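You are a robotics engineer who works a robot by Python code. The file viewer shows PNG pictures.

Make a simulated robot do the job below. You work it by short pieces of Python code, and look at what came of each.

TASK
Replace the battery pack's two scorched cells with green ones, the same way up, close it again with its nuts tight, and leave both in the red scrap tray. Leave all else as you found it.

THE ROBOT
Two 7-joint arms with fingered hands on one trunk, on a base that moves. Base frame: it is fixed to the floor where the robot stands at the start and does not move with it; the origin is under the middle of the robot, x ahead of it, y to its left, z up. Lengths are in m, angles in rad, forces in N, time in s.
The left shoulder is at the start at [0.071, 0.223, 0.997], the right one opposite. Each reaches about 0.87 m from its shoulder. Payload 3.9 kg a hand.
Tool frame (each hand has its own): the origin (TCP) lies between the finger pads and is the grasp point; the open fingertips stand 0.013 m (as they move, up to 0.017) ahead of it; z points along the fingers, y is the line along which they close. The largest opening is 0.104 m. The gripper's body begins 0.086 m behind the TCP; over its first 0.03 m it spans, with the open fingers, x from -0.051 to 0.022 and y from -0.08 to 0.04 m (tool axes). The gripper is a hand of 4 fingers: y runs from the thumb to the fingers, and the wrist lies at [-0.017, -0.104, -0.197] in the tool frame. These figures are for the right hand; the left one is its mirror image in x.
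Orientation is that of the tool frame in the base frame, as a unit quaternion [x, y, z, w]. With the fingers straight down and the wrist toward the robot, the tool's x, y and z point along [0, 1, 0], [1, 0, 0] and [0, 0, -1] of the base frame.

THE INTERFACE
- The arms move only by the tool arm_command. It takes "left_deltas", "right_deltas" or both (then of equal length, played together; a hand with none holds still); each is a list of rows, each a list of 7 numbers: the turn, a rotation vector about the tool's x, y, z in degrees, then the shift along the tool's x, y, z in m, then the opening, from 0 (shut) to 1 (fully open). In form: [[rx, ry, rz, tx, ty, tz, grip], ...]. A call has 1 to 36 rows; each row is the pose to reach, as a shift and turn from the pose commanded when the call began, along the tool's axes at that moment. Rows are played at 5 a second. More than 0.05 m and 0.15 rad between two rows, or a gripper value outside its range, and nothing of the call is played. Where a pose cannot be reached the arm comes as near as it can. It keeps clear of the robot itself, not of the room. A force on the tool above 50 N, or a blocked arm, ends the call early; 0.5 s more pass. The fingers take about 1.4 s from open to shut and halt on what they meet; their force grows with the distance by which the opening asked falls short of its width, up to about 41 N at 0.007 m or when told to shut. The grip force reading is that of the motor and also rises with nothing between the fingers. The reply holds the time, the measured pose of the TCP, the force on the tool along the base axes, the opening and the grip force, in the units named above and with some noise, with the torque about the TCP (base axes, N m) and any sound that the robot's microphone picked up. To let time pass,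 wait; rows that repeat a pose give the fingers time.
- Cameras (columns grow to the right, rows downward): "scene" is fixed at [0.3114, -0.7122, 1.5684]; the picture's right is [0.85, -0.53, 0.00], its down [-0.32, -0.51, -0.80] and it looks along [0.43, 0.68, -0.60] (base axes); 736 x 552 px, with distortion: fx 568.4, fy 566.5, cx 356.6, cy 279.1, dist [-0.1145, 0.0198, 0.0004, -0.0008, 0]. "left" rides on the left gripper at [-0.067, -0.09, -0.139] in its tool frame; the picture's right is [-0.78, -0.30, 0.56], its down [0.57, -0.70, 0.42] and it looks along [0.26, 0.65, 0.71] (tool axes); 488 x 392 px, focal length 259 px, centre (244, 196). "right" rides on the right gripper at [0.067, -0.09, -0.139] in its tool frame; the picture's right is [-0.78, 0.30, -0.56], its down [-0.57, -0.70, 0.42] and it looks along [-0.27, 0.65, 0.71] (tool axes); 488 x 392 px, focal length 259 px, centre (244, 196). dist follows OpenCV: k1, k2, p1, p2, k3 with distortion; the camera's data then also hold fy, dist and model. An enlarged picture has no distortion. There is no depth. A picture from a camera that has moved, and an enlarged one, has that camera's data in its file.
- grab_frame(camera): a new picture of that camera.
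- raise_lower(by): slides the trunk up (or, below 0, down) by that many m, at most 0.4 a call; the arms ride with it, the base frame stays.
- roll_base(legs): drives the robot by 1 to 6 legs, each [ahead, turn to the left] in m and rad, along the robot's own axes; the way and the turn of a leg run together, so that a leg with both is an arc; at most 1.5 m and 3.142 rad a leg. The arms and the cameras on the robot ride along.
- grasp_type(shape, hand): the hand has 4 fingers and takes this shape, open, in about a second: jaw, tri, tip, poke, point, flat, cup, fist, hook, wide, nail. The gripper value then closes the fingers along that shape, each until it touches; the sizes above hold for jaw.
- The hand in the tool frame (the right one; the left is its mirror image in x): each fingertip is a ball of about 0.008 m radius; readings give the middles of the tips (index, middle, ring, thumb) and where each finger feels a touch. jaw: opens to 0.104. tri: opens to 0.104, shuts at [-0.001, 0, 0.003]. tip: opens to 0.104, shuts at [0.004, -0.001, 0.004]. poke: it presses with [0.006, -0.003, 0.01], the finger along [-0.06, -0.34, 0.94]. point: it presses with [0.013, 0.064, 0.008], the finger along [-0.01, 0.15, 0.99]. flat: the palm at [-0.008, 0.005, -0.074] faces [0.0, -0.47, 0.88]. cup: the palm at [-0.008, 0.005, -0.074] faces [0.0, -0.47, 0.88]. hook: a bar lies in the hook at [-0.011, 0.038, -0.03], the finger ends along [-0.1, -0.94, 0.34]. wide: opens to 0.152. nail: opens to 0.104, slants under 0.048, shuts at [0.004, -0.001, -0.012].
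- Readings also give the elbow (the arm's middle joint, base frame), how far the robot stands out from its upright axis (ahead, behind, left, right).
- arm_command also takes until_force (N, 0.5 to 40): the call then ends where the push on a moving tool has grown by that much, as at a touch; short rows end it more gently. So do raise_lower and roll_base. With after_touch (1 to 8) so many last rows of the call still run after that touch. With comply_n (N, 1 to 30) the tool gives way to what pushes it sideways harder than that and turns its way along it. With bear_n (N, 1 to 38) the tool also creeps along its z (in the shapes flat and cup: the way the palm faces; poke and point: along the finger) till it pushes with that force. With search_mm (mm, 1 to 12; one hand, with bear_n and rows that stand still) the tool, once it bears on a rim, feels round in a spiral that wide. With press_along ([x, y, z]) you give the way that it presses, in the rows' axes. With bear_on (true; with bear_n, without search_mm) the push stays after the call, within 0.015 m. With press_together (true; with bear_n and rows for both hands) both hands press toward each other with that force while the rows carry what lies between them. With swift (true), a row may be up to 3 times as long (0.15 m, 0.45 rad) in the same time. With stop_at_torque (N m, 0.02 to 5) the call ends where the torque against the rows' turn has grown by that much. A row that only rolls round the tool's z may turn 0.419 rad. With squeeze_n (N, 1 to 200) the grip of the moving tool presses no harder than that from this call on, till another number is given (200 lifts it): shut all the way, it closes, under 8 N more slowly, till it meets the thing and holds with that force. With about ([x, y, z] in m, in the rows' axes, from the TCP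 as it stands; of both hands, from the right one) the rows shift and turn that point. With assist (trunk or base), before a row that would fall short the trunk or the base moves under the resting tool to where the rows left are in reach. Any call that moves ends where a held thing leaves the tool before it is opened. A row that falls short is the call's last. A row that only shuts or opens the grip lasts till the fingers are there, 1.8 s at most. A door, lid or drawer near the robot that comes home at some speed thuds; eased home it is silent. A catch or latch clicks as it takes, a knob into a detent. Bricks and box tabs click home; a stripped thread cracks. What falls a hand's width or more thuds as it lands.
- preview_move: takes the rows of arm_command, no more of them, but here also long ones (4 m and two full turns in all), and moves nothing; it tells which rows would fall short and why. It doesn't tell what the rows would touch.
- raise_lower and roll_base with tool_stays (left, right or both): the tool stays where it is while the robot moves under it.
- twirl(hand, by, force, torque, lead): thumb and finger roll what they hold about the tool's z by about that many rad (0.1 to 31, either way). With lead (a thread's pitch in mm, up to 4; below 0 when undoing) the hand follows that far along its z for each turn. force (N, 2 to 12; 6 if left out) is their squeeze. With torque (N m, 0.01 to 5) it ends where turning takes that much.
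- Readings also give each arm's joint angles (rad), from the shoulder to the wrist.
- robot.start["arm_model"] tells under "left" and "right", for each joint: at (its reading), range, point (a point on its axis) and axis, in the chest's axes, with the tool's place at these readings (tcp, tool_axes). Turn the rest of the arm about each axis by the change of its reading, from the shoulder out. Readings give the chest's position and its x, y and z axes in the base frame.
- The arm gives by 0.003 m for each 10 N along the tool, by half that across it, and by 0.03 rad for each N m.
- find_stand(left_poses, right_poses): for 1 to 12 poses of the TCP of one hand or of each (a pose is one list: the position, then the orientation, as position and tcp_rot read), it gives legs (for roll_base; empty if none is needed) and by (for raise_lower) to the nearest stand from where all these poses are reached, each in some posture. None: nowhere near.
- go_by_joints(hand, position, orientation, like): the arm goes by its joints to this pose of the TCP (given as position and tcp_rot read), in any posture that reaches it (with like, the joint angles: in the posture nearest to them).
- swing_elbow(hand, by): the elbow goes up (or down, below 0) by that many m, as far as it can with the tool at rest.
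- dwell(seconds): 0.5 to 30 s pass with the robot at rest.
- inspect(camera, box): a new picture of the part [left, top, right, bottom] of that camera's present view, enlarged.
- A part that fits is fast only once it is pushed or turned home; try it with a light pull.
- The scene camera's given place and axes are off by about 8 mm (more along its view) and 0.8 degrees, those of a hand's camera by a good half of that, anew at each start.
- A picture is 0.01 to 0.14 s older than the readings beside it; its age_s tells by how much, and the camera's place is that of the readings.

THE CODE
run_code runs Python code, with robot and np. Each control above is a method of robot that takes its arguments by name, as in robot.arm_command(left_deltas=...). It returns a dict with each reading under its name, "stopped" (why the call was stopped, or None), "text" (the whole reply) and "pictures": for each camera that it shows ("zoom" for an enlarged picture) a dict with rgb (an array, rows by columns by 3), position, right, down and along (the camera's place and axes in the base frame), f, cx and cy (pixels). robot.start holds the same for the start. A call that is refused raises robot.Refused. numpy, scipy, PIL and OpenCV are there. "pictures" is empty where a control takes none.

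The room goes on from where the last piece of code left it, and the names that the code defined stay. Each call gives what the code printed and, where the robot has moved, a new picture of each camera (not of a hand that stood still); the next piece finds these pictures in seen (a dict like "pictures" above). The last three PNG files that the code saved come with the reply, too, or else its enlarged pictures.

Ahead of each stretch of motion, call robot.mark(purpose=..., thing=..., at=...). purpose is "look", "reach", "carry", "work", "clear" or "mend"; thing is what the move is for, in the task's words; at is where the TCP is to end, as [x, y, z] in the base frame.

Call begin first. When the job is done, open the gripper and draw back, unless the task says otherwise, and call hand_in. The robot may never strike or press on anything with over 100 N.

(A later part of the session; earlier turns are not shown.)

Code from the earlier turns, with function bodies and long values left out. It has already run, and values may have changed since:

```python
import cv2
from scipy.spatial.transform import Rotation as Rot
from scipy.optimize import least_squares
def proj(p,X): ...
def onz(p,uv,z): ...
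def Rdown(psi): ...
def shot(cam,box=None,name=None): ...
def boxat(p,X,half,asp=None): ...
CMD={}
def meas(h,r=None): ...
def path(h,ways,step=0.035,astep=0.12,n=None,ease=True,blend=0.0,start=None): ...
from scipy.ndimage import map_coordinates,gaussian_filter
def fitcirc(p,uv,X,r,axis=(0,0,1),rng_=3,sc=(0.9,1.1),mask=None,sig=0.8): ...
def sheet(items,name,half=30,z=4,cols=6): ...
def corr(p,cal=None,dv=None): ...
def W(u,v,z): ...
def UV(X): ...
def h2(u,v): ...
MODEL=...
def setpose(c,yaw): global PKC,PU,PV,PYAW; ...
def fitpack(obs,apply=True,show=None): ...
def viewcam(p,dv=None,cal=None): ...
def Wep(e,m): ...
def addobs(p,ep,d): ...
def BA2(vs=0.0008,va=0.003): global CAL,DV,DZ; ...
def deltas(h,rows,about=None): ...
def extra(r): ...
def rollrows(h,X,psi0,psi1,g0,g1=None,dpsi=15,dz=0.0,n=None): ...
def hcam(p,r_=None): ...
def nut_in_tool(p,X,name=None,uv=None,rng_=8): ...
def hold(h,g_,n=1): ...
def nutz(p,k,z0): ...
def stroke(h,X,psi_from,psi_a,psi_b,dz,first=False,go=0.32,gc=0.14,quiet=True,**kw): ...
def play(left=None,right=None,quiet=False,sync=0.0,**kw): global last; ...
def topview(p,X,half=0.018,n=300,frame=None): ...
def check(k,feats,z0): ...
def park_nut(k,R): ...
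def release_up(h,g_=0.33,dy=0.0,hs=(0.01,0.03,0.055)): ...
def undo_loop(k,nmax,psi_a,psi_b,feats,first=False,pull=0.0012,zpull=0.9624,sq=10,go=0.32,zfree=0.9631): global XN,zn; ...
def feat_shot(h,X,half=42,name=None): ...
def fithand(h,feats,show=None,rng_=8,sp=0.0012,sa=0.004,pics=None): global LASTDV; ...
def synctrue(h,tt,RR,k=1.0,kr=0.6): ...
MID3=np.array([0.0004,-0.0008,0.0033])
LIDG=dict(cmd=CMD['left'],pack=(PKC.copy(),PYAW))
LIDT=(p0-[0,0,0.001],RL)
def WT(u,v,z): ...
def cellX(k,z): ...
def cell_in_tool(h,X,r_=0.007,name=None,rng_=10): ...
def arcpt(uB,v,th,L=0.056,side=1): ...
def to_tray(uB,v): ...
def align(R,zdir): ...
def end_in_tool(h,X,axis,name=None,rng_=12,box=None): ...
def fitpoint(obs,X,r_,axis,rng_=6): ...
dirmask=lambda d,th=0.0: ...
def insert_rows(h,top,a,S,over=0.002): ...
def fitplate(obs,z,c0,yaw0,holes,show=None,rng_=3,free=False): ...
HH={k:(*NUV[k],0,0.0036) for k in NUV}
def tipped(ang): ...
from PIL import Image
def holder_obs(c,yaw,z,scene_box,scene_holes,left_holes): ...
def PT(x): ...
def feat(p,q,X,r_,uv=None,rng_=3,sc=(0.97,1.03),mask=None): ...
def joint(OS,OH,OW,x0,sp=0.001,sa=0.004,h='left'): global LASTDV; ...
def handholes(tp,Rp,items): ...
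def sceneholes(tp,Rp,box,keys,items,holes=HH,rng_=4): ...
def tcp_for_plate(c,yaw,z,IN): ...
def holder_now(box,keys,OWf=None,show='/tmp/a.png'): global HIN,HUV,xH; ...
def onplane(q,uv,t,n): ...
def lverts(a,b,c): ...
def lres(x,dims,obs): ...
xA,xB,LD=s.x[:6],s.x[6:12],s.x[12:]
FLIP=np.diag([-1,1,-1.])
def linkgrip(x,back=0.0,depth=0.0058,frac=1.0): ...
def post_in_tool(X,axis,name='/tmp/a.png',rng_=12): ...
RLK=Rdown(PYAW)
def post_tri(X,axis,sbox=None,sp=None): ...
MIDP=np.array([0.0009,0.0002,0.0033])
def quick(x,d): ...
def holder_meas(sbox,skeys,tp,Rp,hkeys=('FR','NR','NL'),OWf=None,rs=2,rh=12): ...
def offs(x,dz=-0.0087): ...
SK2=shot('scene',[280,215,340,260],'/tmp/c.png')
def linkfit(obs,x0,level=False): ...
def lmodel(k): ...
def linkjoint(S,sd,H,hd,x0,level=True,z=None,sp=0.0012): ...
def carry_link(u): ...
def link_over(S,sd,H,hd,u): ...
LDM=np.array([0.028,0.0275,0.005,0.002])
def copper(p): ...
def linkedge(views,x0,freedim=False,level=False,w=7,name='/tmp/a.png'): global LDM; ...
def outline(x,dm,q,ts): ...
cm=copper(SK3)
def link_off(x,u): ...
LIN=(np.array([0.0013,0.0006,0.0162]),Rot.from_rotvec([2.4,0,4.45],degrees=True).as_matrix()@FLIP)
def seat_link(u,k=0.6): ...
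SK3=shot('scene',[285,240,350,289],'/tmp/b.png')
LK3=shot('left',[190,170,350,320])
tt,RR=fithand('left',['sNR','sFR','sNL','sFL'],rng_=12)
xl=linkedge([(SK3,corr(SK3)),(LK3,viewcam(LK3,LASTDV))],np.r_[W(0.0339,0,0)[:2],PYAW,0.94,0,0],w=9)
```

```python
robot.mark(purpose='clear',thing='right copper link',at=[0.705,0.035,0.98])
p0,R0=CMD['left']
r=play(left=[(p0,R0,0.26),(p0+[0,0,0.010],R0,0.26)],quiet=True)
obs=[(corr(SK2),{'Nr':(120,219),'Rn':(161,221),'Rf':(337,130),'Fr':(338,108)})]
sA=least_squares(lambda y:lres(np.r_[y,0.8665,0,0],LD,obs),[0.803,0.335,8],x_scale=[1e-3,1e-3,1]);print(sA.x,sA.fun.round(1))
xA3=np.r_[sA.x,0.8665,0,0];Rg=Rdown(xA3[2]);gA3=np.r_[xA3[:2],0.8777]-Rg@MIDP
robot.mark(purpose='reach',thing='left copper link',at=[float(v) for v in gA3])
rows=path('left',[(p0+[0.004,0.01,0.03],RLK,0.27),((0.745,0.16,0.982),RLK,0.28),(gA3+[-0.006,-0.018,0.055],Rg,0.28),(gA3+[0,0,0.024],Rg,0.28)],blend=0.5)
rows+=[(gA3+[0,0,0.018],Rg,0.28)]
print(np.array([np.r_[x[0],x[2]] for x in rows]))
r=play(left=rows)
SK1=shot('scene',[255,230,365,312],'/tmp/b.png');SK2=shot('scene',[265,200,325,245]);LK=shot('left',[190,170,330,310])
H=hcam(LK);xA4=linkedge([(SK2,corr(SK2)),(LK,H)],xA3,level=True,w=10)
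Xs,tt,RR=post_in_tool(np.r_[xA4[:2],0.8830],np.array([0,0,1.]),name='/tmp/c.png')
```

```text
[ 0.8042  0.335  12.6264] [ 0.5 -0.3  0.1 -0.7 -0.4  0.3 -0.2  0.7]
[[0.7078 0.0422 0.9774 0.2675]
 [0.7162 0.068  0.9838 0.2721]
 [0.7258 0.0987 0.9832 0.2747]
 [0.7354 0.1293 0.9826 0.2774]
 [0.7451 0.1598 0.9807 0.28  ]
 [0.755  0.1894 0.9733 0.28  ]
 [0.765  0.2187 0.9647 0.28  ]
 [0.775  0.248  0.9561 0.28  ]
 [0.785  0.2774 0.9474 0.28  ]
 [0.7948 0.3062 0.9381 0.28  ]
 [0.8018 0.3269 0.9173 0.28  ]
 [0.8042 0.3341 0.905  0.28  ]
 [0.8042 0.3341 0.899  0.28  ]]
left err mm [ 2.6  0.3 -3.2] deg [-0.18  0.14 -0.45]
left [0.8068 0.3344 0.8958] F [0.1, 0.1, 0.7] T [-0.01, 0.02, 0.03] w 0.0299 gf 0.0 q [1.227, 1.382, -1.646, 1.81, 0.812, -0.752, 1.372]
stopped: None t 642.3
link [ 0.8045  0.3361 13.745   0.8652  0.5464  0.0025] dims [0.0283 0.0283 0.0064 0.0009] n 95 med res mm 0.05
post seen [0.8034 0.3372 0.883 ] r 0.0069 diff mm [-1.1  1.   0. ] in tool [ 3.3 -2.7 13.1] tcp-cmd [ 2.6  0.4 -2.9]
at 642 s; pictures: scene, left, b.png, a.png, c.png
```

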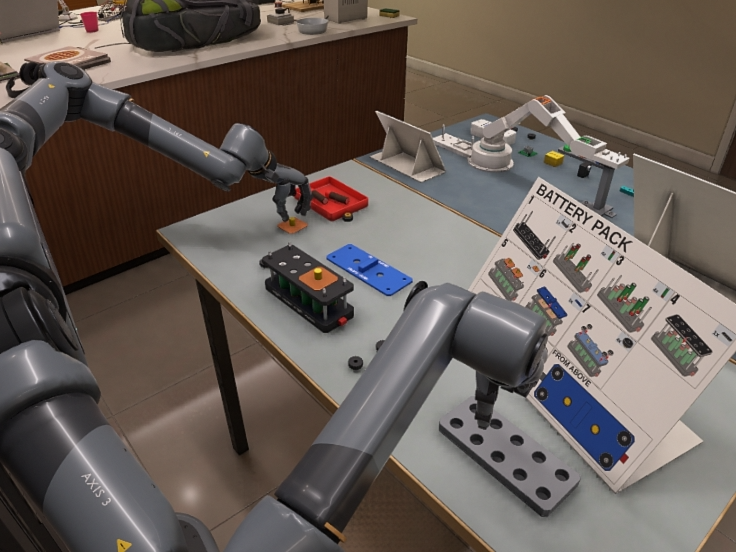

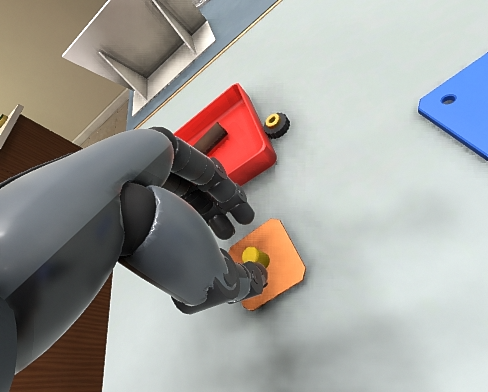

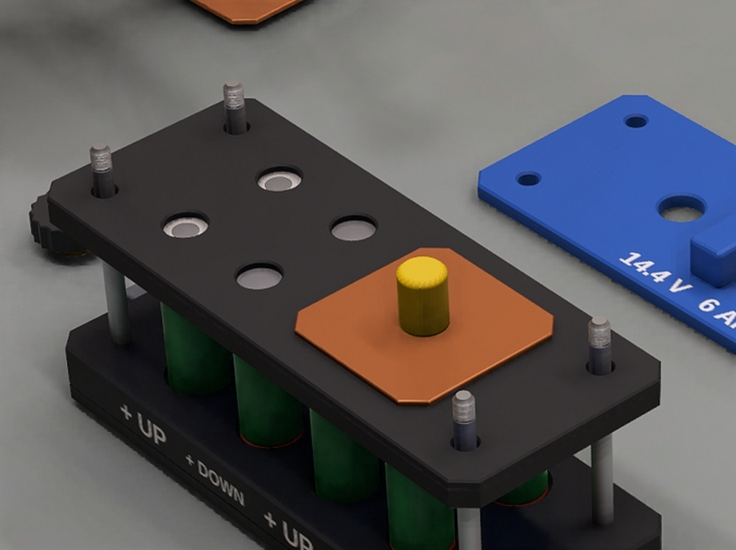

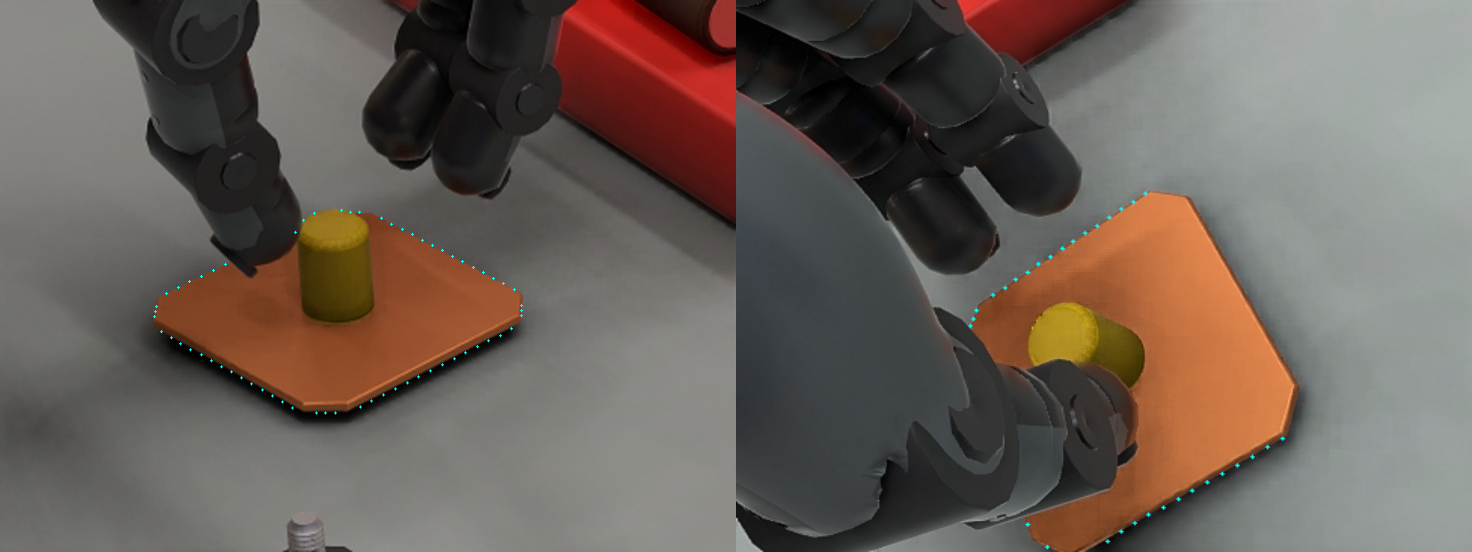

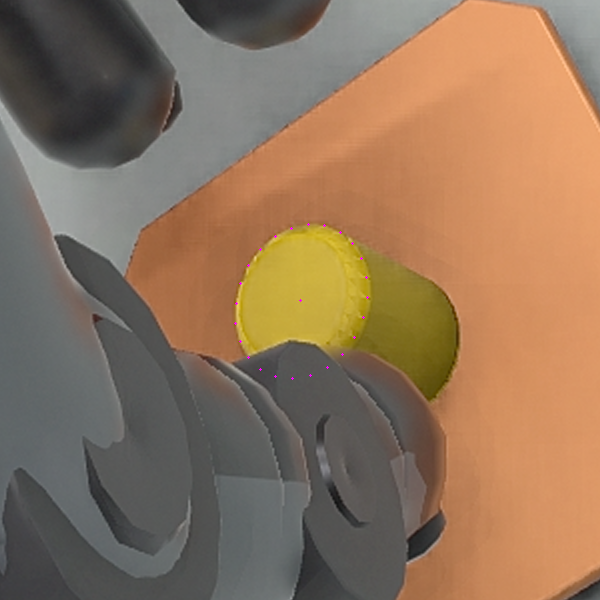

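```python
XP_=np.array([0.8040,0.3366,0.8780]);Rg=Rdown(13.7);pg=XP_-Rg@np.array([0.0012,0.0002,0.0033])
synctrue('left',tt,RR,0.33,0.3)
r=play(left=path('left',[(pg,Rg,0.24)],n=3))
Xs,tt,RR=post_in_tool(np.r_[XP_[:2],0.8830],np.array([0,0,1.]),name='/tmp/c.png')
e=RR.T@(Xs-tt)-np.array([0.0012,0.0,-0.0022]);print(e)
assert np.abs(e).max()<0.003
p0,R0=CMD['left'];p1=p0+R0@(0.6*e)
r=play(left=[(p1,R0,0.2),(p1,R0,0.03)],squeeze_n=9);print(r.get('left_touch'))
assert r.get('left_touch') and r['left_touch'][3] is not None and (r['left_touch'][0] or r['left_touch'][1])
LIN=(np.array([0.0013,0.0004,0.0160]),Rot.from_rotvec([1.2,0,2.0],degrees=True).as_matrix()@FLIP)
r=carry_link(-0.0339)
SK3=shot('scene',[265,228,330,277],'/tmp/b.png');LK3=shot('left',[190,170,350,320])
tt,RR=fithand('left',['sNR','sFR','sNL'],rng_=12,show='/tmp/c.png')
xl=linkedge([(SK3,corr(SK3)),(LK3,viewcam(LK3,LASTDV))],np.r_[(tt+RR@LIN[0])[:2],PYAW,0.9478,0,0],w=10);LIN=link_off(xl,-0.0339)
```

```text
left err mm [ 0.8 -1.1 -0.1] deg [-0.09  0.07 -0.14]
left [0.8049 0.3343 0.8812] F [-0.6, -0.4, -0.4] T [0.0, 0.0, -0.03] w 0.0251 gf 0.1 q [1.194, 1.361, -1.644, 1.791, 0.77, -0.75, 1.419]
stopped: None t 643.4
post seen [0.8029 0.3362 0.883 ] r 0.0070 diff mm [-1.1 -0.4  0. ] in tool [ 2.1 -1.8 -1.5] tcp-cmd [ 1.  -0.8  0.2]
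[ 0.0009 -0.0018  0.0007]
left err mm [2.4 0.8 0.4] deg [-0.09  0.07 -0.14]
left [0.8053 0.3364 0.8813] F [0.5, -0.2, -0.6] T [-0.02, 0.0, -0.01] w 0.0088 gf 7.1 q [1.19, 1.365, -1.644, 1.794, 0.766, -0.749, 1.421]
stopped: None t 645.1
>> left_touch: [[-0.0042, 0.0045, 0.0033], [0.0057, 0.0051, 0.0032], -, [0.0006, -0.0061, 0.0019]]
[[-0.0042, 0.0045, 0.0033], [0.0057, 0.0051, 0.0032], None, [0.0006, -0.0061, 0.0019]]
[[0.8029 0.3356 0.8869]
 [0.8007 0.3309 0.9053]
 [0.7963 0.3215 0.9349]
 [0.788  0.3038 0.9589]
 [0.7776 0.2815 0.9773]
 [0.7648 0.2543 0.982 ]
 [0.7513 0.2255 0.982 ]
 [0.7378 0.1966 0.982 ]
 [0.7243 0.1678 0.982 ]
 [0.7108 0.139  0.9819]
 [0.698  0.1116 0.9753]
 [0.6926 0.1002 0.9685]
 [0.6926 0.1002 0.9645]]
left err mm [0.5 0.4 0. ] deg [-0.12  0.05  0.03]
left [0.6931 0.1006 0.9645] F [-0.3, -0.8, -0.9] T [0.03, 0.0, -0.06] w 0.0067 gf 8.4 q [1.365, 1.127, -1.569, 2.292, 0.724, -1.384, 1.854]
stopped: None t 648.1
>> left_touch: [[-0.0039, 0.0064, 0.0038], [0.0057, 0.0038, 0.0034], -, [0.0006, -0.0057, 0.0028]]
[[-0.0039, 0.0064, 0.0038], [0.0057, 0.0038, 0.0034], None, [0.0006, -0.0057, 0.0028]]
true tcp [0.6943 0.1    0.964 ] - cmd mm [ 1.7 -0.2 -0.5] deg [0.19 0.41 0.62] - reading [ 1.2 -0.6 -0.5] res mm [ 3.51 -0.22 -0.93  0.65 -0.03 -0.1 ]
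link [ 0.6954  0.1018 10.2969  0.9473  0.7784  1.7651] dims [0.0283 0.0283 0.0064 0.0009] n 99 med res mm 0.12
offset u,v mm [0.1 2.2] yaw -0.2
in tool [ 1.5  1.2 16.6] [2.4 0.8 2.8]
at 648 s; pictures: scene, left, b.png, c.png, a.png
```

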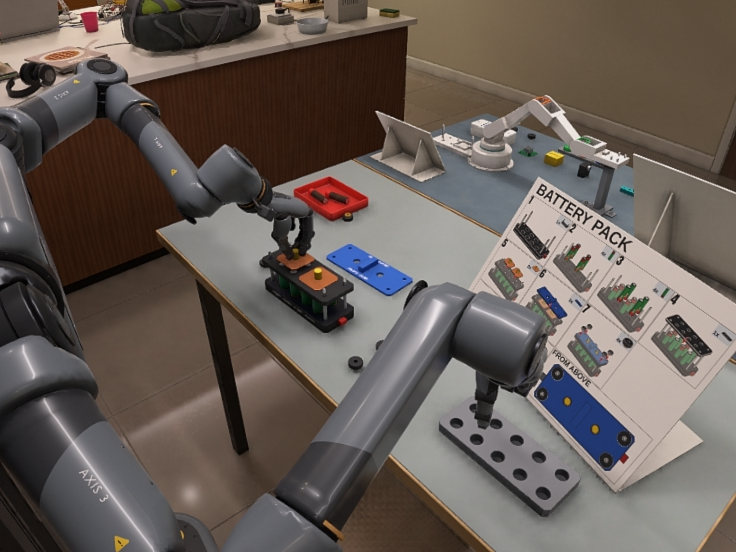

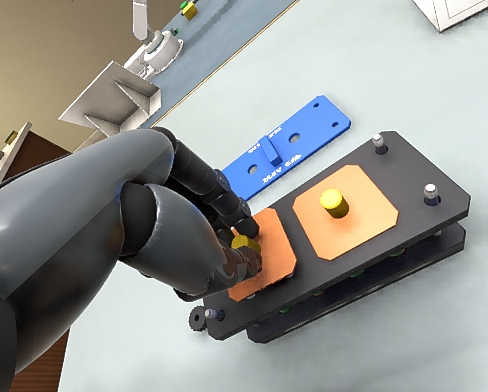

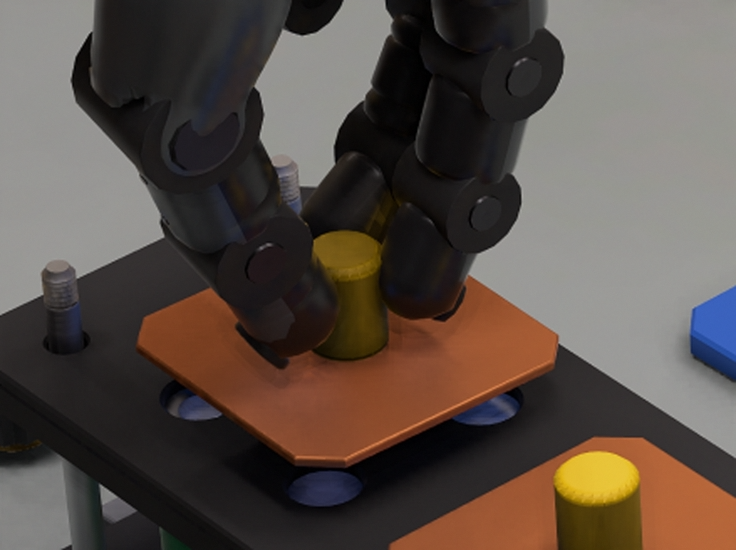

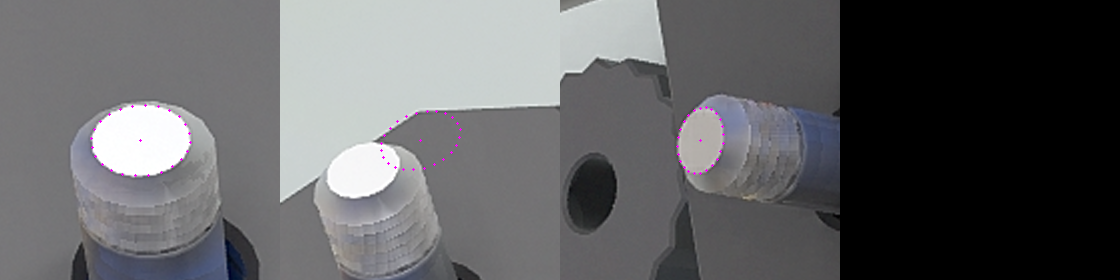

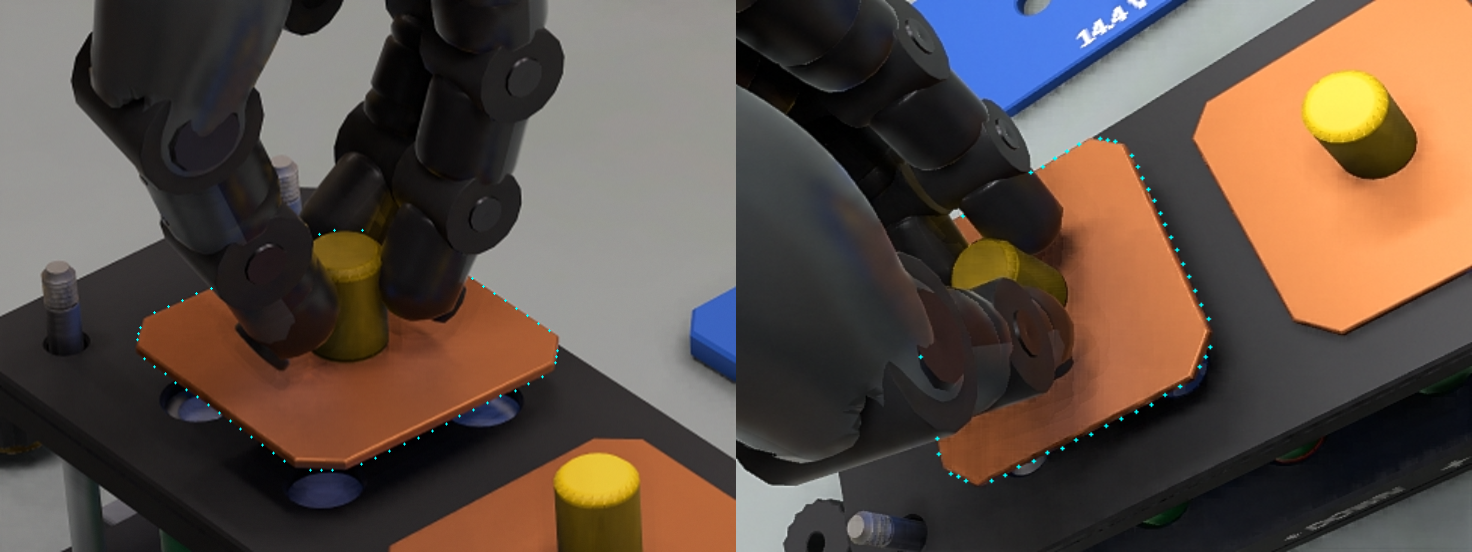

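```python
tt,RR=fithand('left',['sNR','sFR','sNL'],rng_=30,show='/tmp/c.png')
SK3=shot('scene',[265,228,330,277]);LK3=shot('left',[190,170,350,320])
xl=linkedge([(SK3,corr(SK3)),(LK3,viewcam(LK3,LASTDV))],xl,w=8);LIN=link_off(xl,-0.0339)
```

```text
true tcp [0.6934 0.0983 0.9659] - cmd mm [ 0.8 -1.9  1.4] deg [-0.02  0.17  0.01] - reading [ 0.3 -2.3  1.4] res mm [-0.   -0.05  0.05  0.04 -0.04 -0.01]
link [ 0.6948  0.1004 10.0187  0.9484  0.6005  1.7924] dims [0.0283 0.0283 0.0064 0.0009] n 100 med res mm 0.09
offset u,v mm [1.4 1.3] yaw -0.5
in tool [ 1.8  1.4 17.5] [2.7 0.9 2.5]
at 648 s; pictures: c.png, a.png
```

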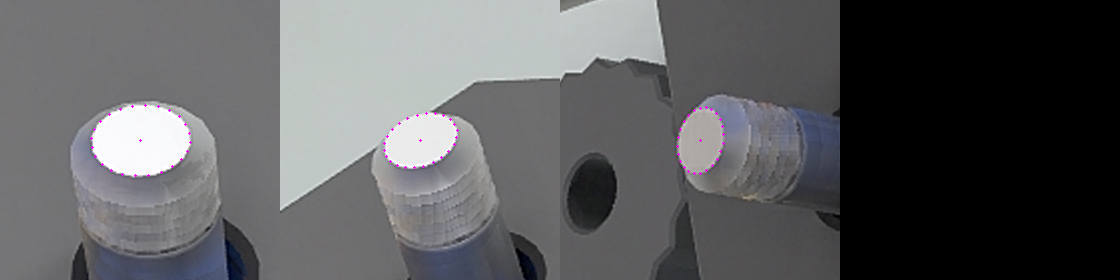

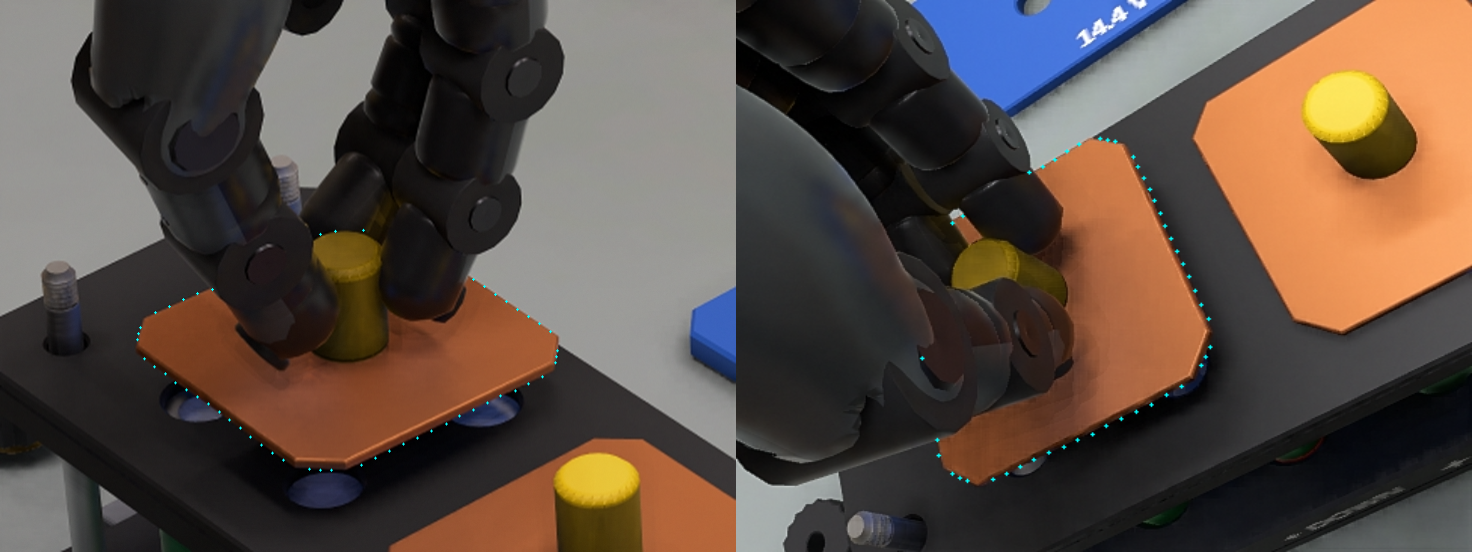

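```python
LIN=(np.array([0.0014,0.0009,0.0170]),Rot.from_rotvec([2.4,0.7,2.5],degrees=True).as_matrix()@FLIP)
r=seat_link(-0.0339,k=0.6)
SK3=shot('scene',[265,233,330,282],'/tmp/b.png');LK3=shot('left',[190,170,350,320])
tt,RR=fithand('left',['sNR','sFR','sNL'],rng_=30)
xl=linkedge([(SK3,corr(SK3)),(LK3,viewcam(LK3,LASTDV))],np.r_[(tt+RR@LIN[0])[:2],PYAW,0.9385,0,0],w=9);_=link_off(xl,-0.0339)
```

```text
left err mm [-0.8  1.9 -0.6] deg [0.15 0.04 0.04]
left [0.6909 0.102  0.9545] F [-1.1, -0.2, 0.5] T [-0.02, 0.0, 0.01] w 0.0067 gf 9.1 q [1.333, 1.127, -1.59, 2.297, 0.654, -1.381, 1.89]
stopped: None t 649.5
>> left_touch: [[-0.0037, 0.0053, 0.004], [0.0061, 0.0049, 0.0031], -, [0.0006, -0.0067, 0.0026]]
[[-0.0037, 0.0053, 0.004], [0.0061, 0.0049, 0.0031], None, [0.0006, -0.0067, 0.0026]] [0.6917 0.1001 0.9566]
true tcp [0.6915 0.1007 0.9551] - cmd mm [-0.2  0.6  0. ] deg [0.14 0.14 0.01] - reading [ 0.6 -1.3  0.6] res mm [-0.01 -0.05  0.03  0.03 -0.02  0.  ]
link [ 0.6933  0.1028 10.5684  0.9381 -0.0175  0.372 ] dims [0.0283 0.0283 0.0064 0.0009] n 101 med res mm 0.06
offset u,v mm [-1.1  0.5] yaw 0.1
in tool [ 1.8  1.5 17.1] [2.7 0.6 2.4]
at 650 s; pictures: scene, left, b.png, a.png
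```

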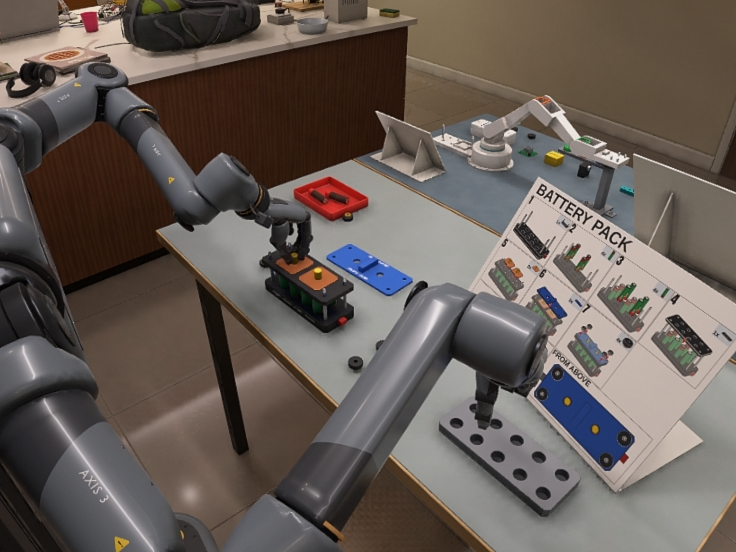

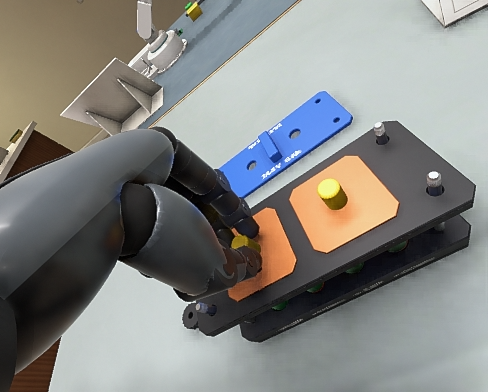

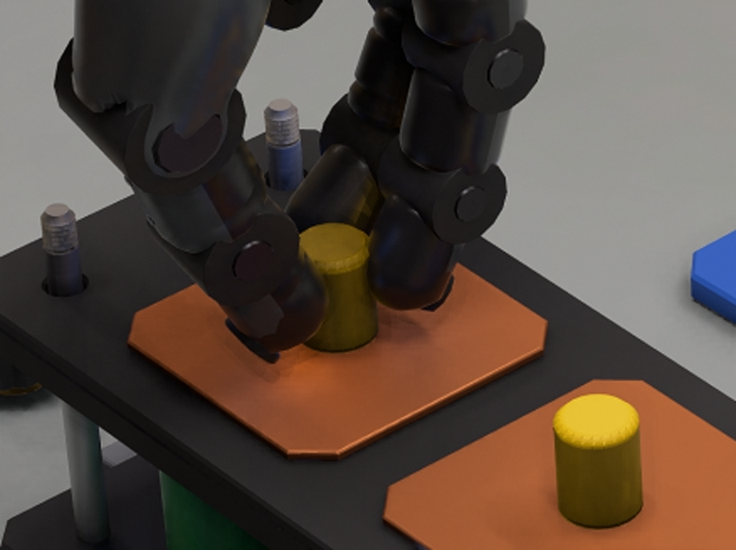

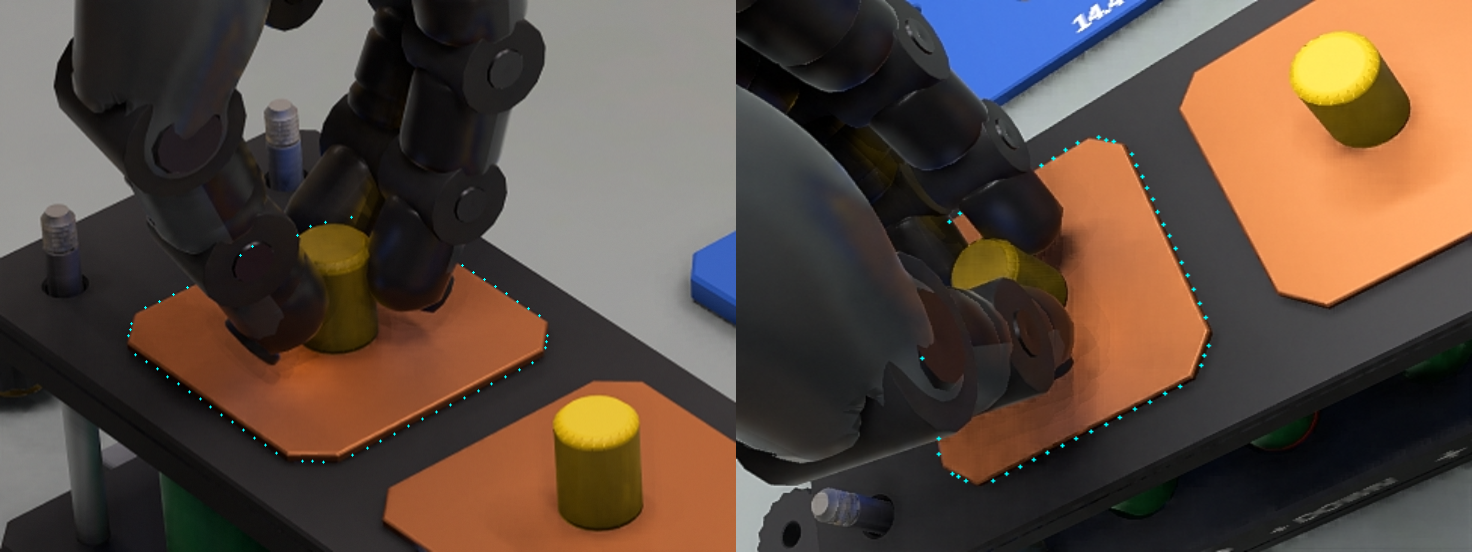

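```python
SLD2=shot('scene',[320,235,420,310],'/tmp/b.png');qS=corr(SLD2)
print(LIDT,LIDG if 'LIDG' in globals() else None,MID3)
LL=shot('left',[210,80,370,210],'/tmp/c.png');qL=viewcam(LL,LASTDV)
c0=np.array([0.857,0.096]);items=[];O=[]
for k,m in HH.items():
    X=Wep(np.r_[c0,11.0],(m[0],m[1],0.865));print(k,proj(qS,X),proj(qL,X))
```

```text
(array([0.8567, 0.0968, 0.879 ]), array([[ 0.9833,  0.1819,  0.    ],
       [ 0.1819, -0.9833,  0.    ],
       [ 0.    ,  0.    , -1.    ]])) {'cmd': (array([0.6991, 0.0675, 0.957 ]), array([[ 0.9833,  0.1819,  0.    ],
       [ 0.1819, -0.9833,  0.    ],
       [ 0.    ,  0.    , -1.    ]])), 'pack': (array([0.6993, 0.0684, 0.    ]), np.float64(10.482285004231844))} [ 0.0004 -0.0008  0.0033]
NL [104.5301 162.5495] [ 60.2057 352.8382]
FL [222.9888 100.0748] [ 39.1811 282.2586]
NR [497.0071 403.2329] [385.5815 124.9567]
FR [615.9486 330.2404] [330.2215  66.8831]
at 650 s; pictures: b.png, c.png
```

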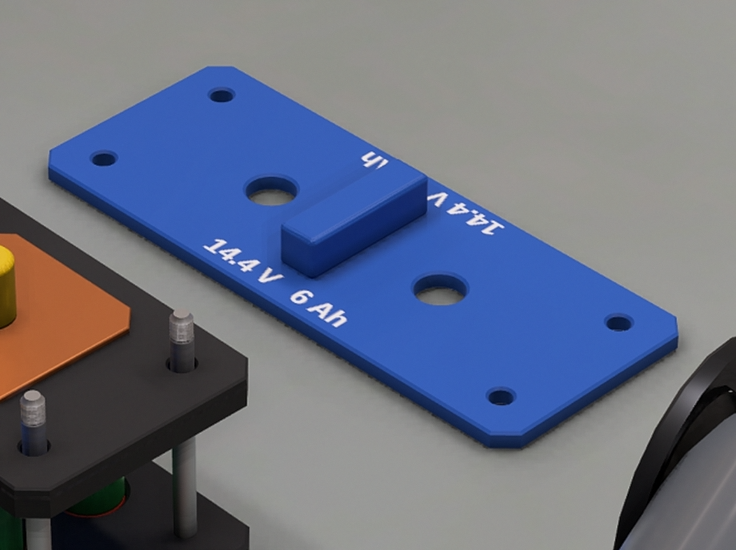

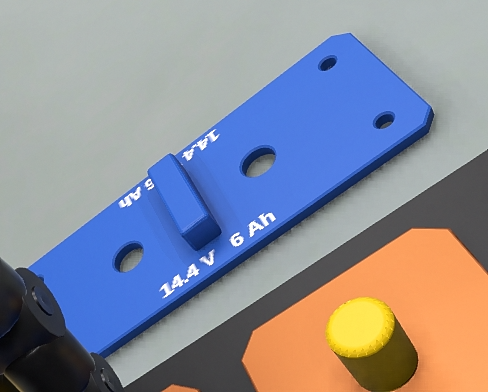

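```python
HL={**{k:(v[0],v[1],0,0.0042) for k,v in HH.items()},'pL':(-0.0339,0,0,0.0083),'pR':(0.0339,0,0,0.0083)}
su={'NL':(104,159),'FL':(221,95),'NR':(500,396),'FR':(619,322),'pL':(272,190),'pR':(441,289)};lu={'NR':(384,120),'FR':(327,63),'pR':(258,161),'pL':(129,257)}
items=[];O=[]
for p,q,d in ((SLD2,qS,su),(LL,qL,lu)):
    for k,uv in d.items():
        m=HL[k];X=Wep(np.r_[c0,11.0],(m[0],m[1],0.8665));c,rr,Q=fitcirc(q,uv,X,m[3],rng_=2,sc=(0.9,1.1));O.append((q,m,c));items.append((p,c,Q));print(k,'%.4f'%rr,end=' ')
def f(x):
    t,R=PT(np.r_[x,0,0]);return np.concatenate([(proj(q,t+R@np.array(m[:3]))-c)*np.linalg.norm(t-q['position'])/q['f']*1000 for q,m,c in O])
s=least_squares(f,np.r_[c0,11,0.8665],x_scale=[1e-3,1e-3,1,1e-3],loss='soft_l1',f_scale=0.3);xL=np.r_[s.x,0,0];print('\n',xL,s.fun.round(1))
sheet(items,'/tmp/a.png',half=36,z=3,cols=5)
t,R=PT(xL)
for uv in [(283,228),(313,241),(426,176),(398,161)]:
    for z in (0.012,0.014,0.016):print((R.T@(onz(qS,uv,t[2]+z)-t)*1000).round(1),end=' ')
    print()
```

```text
NL 0.0033 FL 0.0033 NR 0.0033 FR 0.0033 pL 0.0074 pR 0.0075 NR 0.0034 FR 0.0033 pR 0.0075 pL 0.0075 
 [ 0.8572  0.096  11.5735  0.8665  0.      0.    ] [ 0.   0.  -0.   0.1 -0.1  0.1 -0.1  0.2 -0.   0.1 -0.1  0.1 -0.1 -0.1 -0.  -0.1 -0.1 -0.1 -0.2 -0.3]
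[ -6.2 -22.2  12. ] [ -4.2 -24.2  14. ] [ -2.2 -26.1  16. ] 
[  4.2 -20.6  12. ] [  6.1 -22.6  14. ] [  8.1 -24.5  16. ] 
[ 4.1 25.2 12. ] [ 6.1 23.  14. ] [ 8.  20.9 16. ] 
[-6.8 24.8 12. ] [-4.8 22.7 14. ] [-2.8 20.6 16. ]
at 650 s; pictures: a.png
```

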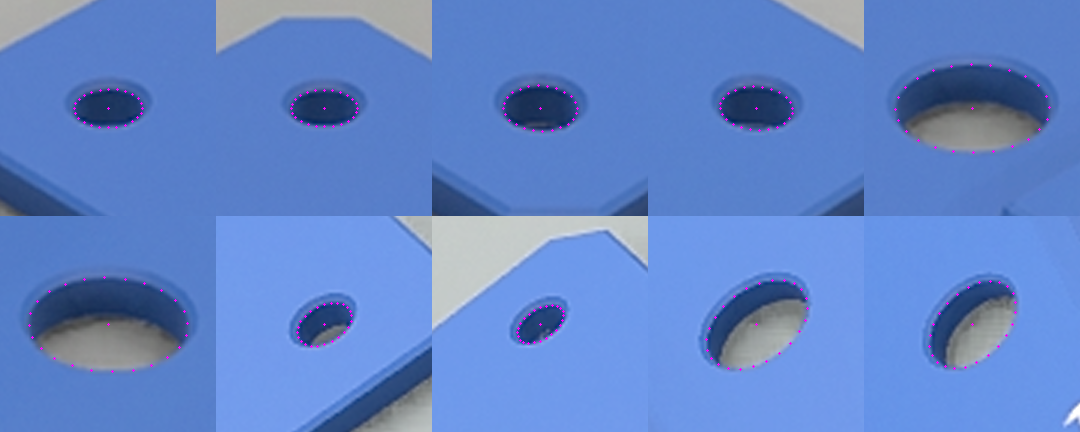

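```python
HLI={k:(v[0],v[1],0,0.0033 if k[0]!='p' else 0.0075) for k,v in HL.items()}
robot.mark(purpose='clear',thing='left copper link',at=[0.692,0.10,0.98])
p0,R0=CMD['left']
r=play(left=[(p0,R0,0.26),(p0+[0,0,0.011],R0,0.26)],quiet=True)
RLg=Rdown(xL[2]-90);gL_=np.r_[xL[:2],0.8792+0.0-0.0033]-RLg@MID3
robot.mark(purpose='reach',thing='lid',at=[float(v) for v in gL_])
rows=path('left',[(p0+[0.008,0,0.03],Rdown(3),0.26),((0.79,0.098,0.982),Rdown(-45),0.26),(gL_+[-0.004,0,0.05],Rdown(-75),0.26),(gL_+[0,0,0.022],RLg,0.26)],astep=0.135,blend=0.5)
rows+=[(gL_+[0,0,0.017],RLg,0.26)]
print(len(rows),robot.preview_move(left_deltas=deltas('left',rows))['text'])
r=play(left=rows)
SK1=shot('scene',[255,230,365,312],'/tmp/b.png')
```

```text
15 every row is in reach
left fingertips at the last pose, as now bent (base frame): [[0.852, 0.074, 0.892], [0.871, 0.078, 0.892], [0.884, 0.109, 0.95], [0.852, 0.119, 0.893]]
left err mm [-0.6  1.2  0.8] deg [-0.11 -0.01  0.13]
left [0.8563 0.0963 0.897 ] F [-0.1, 0.6, -0.5] T [-0.01, -0.01, -0.02] w 0.0272 gf 0.1 q [1.307, 0.675, -1.295, 1.009, 2.054, -1.002, -0.986]
stopped: None t 654.8
at 655 s; pictures: scene, left, b.png
```

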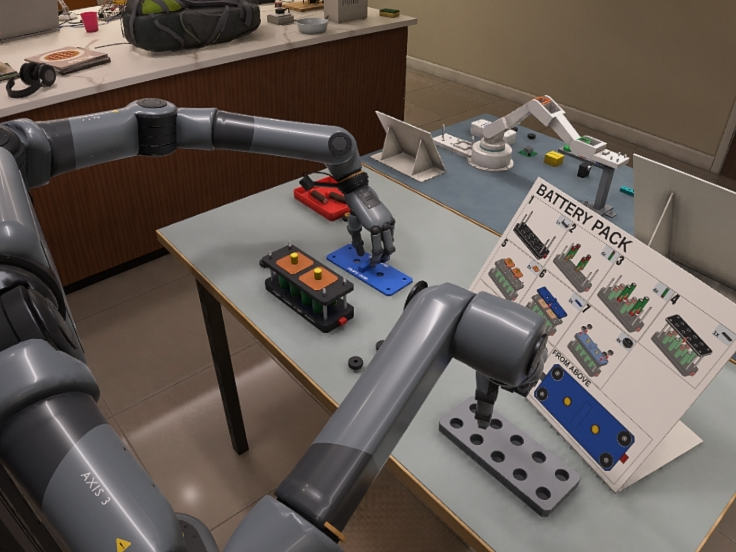

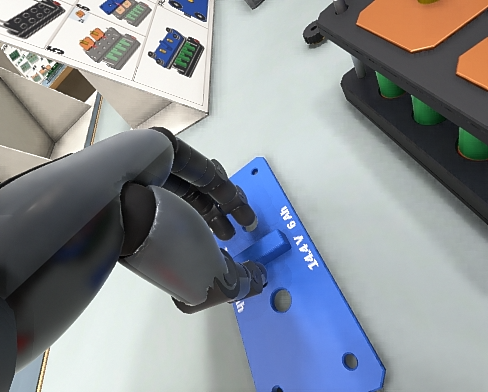

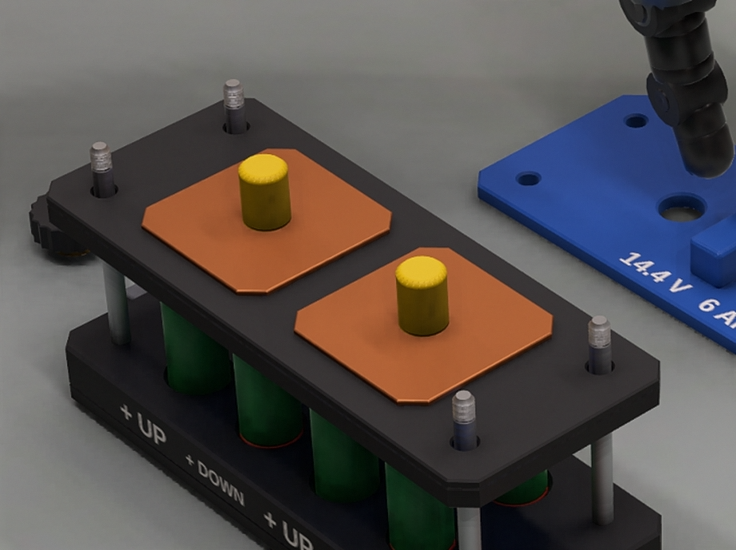

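```python
fitpack([(SK1,{'sNL':None,'sFL':None,'sNR':None,'sFR':None})],apply=False)
qS=corr(SK1);items=[]
for k in('pL','pR'):
    m=MODEL[k];X=W(*m[:3]);c,rr,Q=fitcirc(qS,proj(qS,X),X,m[3],rng_=8,sc=(0.97,1.03));items.append((SK1,c,Q))
    print(k,((np.array(UV(onz(qS,c,m[2])))[:2]-m[:2])*1000).round(1),'%.4f'%rr)
sheet(items,'/tmp/b.png',half=40,z=4,cols=2)
tL,RLd=PT(xL)
tt,RR=fithand('left',[(tL+RLd@np.array(HLI[k][:3]),HLI[k][3]) for k in('NL','pL','NR')],show='/tmp/c.png',rng_=22)
```

```text
pack [ 0.6993  0.0682 10.4426] moved mm [ 0.1 -0.1] deg -0.03 res [ 0.1 -0.1 -0.1  0.   0.   0.  -0.   0. ]
pL [-0.8  0.1] 0.0071
pR [0.  0.6] 0.0070
true tcp [0.8562 0.0959 0.8974] - cmd mm [-0.7  0.7  1.2] deg [-0.11 -0.01  0.08] - reading [-0.1 -0.4  0.4] res mm [ 0.01  0.03 -0.01 -0.03 -0.01 -0.01]
at 655 s; pictures: b.png, c.png
```

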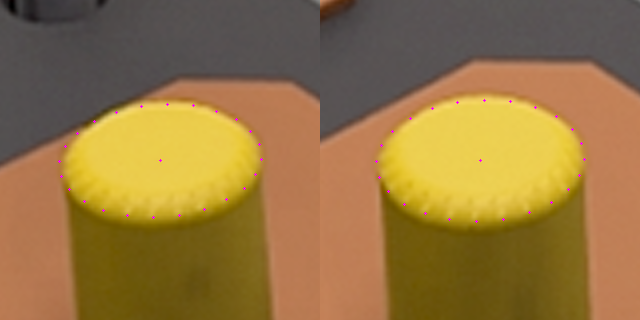

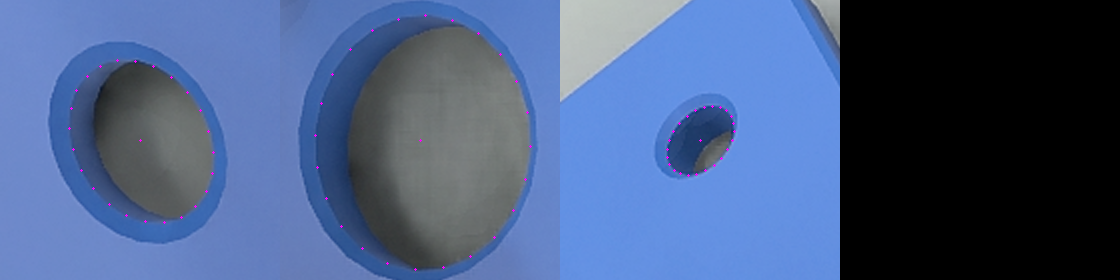

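```python
synctrue('left',tt,RR,0.6,0.4)
r=play(left=path('left',[(gL_-[0,0,0.0002],RLg,0.21)],n=4))
tt,RR=fithand('left',[(tL+RLd@np.array(HLI[k][:3]),HLI[k][3]) for k in('NL','pL','NR')],show='/tmp/c.png',rng_=22)
print('lid in tool',(RR.T@(tL-tt)*1000).round(1),r.get('left_touch'))
```

```text
left err mm [ 0.4 -0.  -1.3] deg [-0.11 -0.01  0.13]
left [0.8573 0.0951 0.8777] F [1.1, 0.8, 0.9] T [0.02, 0.03, 0.0] w 0.0223 gf 0.2 q [1.285, 0.639, -1.286, 0.962, 2.044, -0.993, -1.012]
stopped: None t 656.0
>> left_touch: [-, -, -, [-0.0041, -0.0229, 0.0132]]
true tcp [0.8571 0.0945 0.88  ] - cmd mm [ 0.2 -0.6  1. ] deg [-0.1  -0.06  0.14] - reading [-0.2 -0.6  2.3] res mm [ 0.04  0.01 -0.05 -0.01 -0.01 -0.02]
lid in tool [ 0.3 -1.5 13.5] [None, None, None, [-0.0041, -0.0229, 0.0132]]
at 656 s; pictures: scene, left, c.png
```

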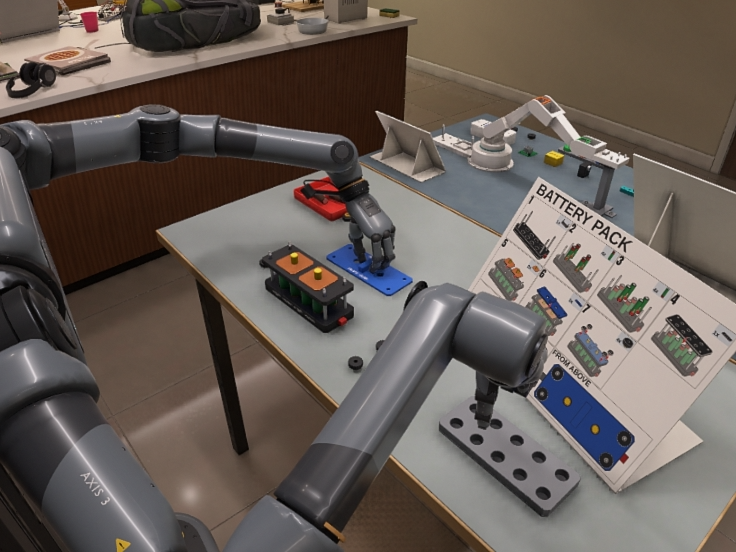

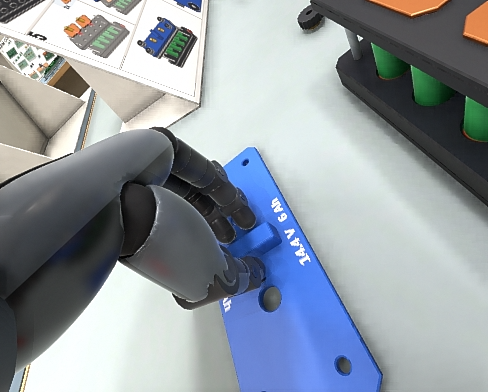

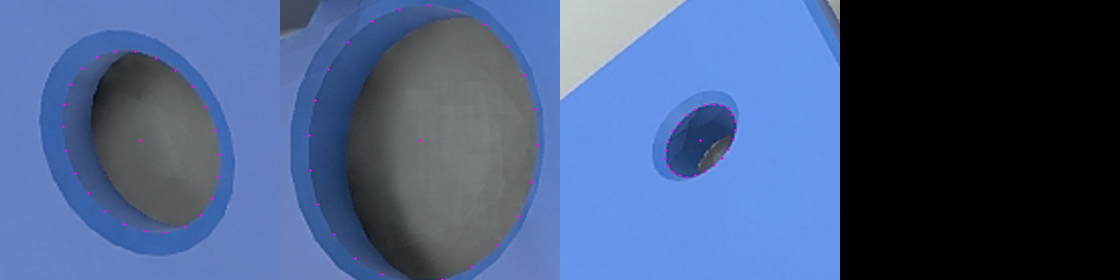

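```python
r=play(left=hold('left',0.04),squeeze_n=15);print(r.get('left_touch'),r['left_fingertips'])
def lid_meas(sbox,skeys,tp,Rp,hkeys=('NL','pL','NR'),OWf=None,rs=3,rh=22):
    items=[]
    OS=sceneholes(tp,Rp,sbox,skeys,items,holes=HLI,rng_=rs)
    full=hcam(shot('left'));OH=[]
    for k in hkeys:
        m=HLI[k];X=tp+Rp@np.array(m[:3]);p=shot('left',boxat(full,X,60));q=hcam(p)
        c,rr,Q=fitcirc(q,proj(q,X),X,m[3],axis=Rp[:,2],rng_=rh,sc=(0.97,1.03));OH.append((p,m,c));items.append((p,c,Q))
    OW=OWf(items) if OWf else []
    yaw=np.degrees(np.arctan2(Rp[1,1],Rp[0,1]));n=Rp[:,2]
    x,T,IN=joint(OS,OH,OW,np.r_[tp[:2],yaw,tp[2],-np.degrees(n[1]),np.degrees(n[0])])
    print('turn in tool',Rot.from_matrix(IN[1]@LID0.T).as_rotvec(degrees=True).round(2))
    sheet(items,'/tmp/a.png',half=60,z=2,cols=5);return x,T,IN
LID0=RLg.T@RLd
assert r.get('left_touch') and r['left_touch'][3] is not None
robot.mark(purpose='carry',thing='lid',at=[0.699,0.068,0.957])
p0,R0=CMD['left']
r=play(left=[(p0+[0,0,dz],R0,0.04) for dz in(0.003,0.009,0.018)]);print(r.get('left_touch'),r['left_fingertips'])
pm,Rm=meas('left');xq,(tt,RR),DIN=lid_meas([320,230,420,305],['NL','FL','NR','FR'],pm+Rm@np.array([0.0003,-0.001,0.0125]),Rm@LID0,rs=7)
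```

```text
left err mm [-1.8  0.6 -0.2] deg [-0.   -0.    0.13]
left [0.8551 0.0957 0.8788] F [-0.8, 1.3, 1.8] T [0.02, 0.01, 0.01] w 0.0118 gf 15.0 q [1.283, 0.644, -1.288, 0.969, 2.042, -0.991, -1.011]
stopped: None t 657.3
>> left_mean force: [0.29, 0.41, 2.29]
>> left_touch: [[-0.0081, 0.0068, 0.003], [0.0112, 0.0068, 0.0024], -, [-0.0002, -0.0076, 0.0035]]
>> right_mean force: [0.0, 0.03, -0.02]
[[-0.0081, 0.0068, 0.003], [0.0112, 0.0068, 0.0024], None, [-0.0002, -0.0076, 0.0035]] [[-0.0076, 0.0122, 0.003], [0.0115, 0.0118, 0.0035], [0.0297, -0.0069, -0.058], [-0.0001, -0.0141, 0.0014]]
left err mm [-0.5 -1.3 -0.6] deg [-0.11 -0.01  0.13]
left [0.8564 0.0938 0.8964] F [-0.5, -0.7, -0.3] T [0.02, 0.01, 0.04] w 0.0117 gf 15.1 q [1.3, 0.674, -1.279, 1.011, 2.039, -1.005, -0.977]
stopped: None t 658.3
>> left_touch: [[-0.0075, 0.0074, 0.0032], [0.0112, 0.0078, 0.0026], -, [0.0001, -0.0078, 0.0031]]
[[-0.0075, 0.0074, 0.0032], [0.0112, 0.0078, 0.0026], None, [0.0001, -0.0078, 0.0031]] [[-0.0082, 0.0125, 0.003], [0.0115, 0.0118, 0.0035], [0.031, -0.0048, -0.0642], [-0.0001, -0.0141, 0.0014]]
plate [ 0.8576  0.0945 12.4464  0.8841  0.4685 -0.6677] res mm [ 0.04  0.04 -0.08 -0.06  0.06  0.05 -0.02  0.   -0.16  0.11  0.33 -0.07 -0.08 -0.05] prior [ 0.3  0.6  0.7 -1.   0.3 -1.4]
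true tcp [0.857  0.0946 0.8965] -cmd [ 0.1 -0.5 -0.5] [-0.28  0.06 -0.17] plate in tool [ 0.61  0.17 12.42]
turn in tool [ 0.58  0.86 -1.04]
at 658 s; pictures: scene, left, a.png
```

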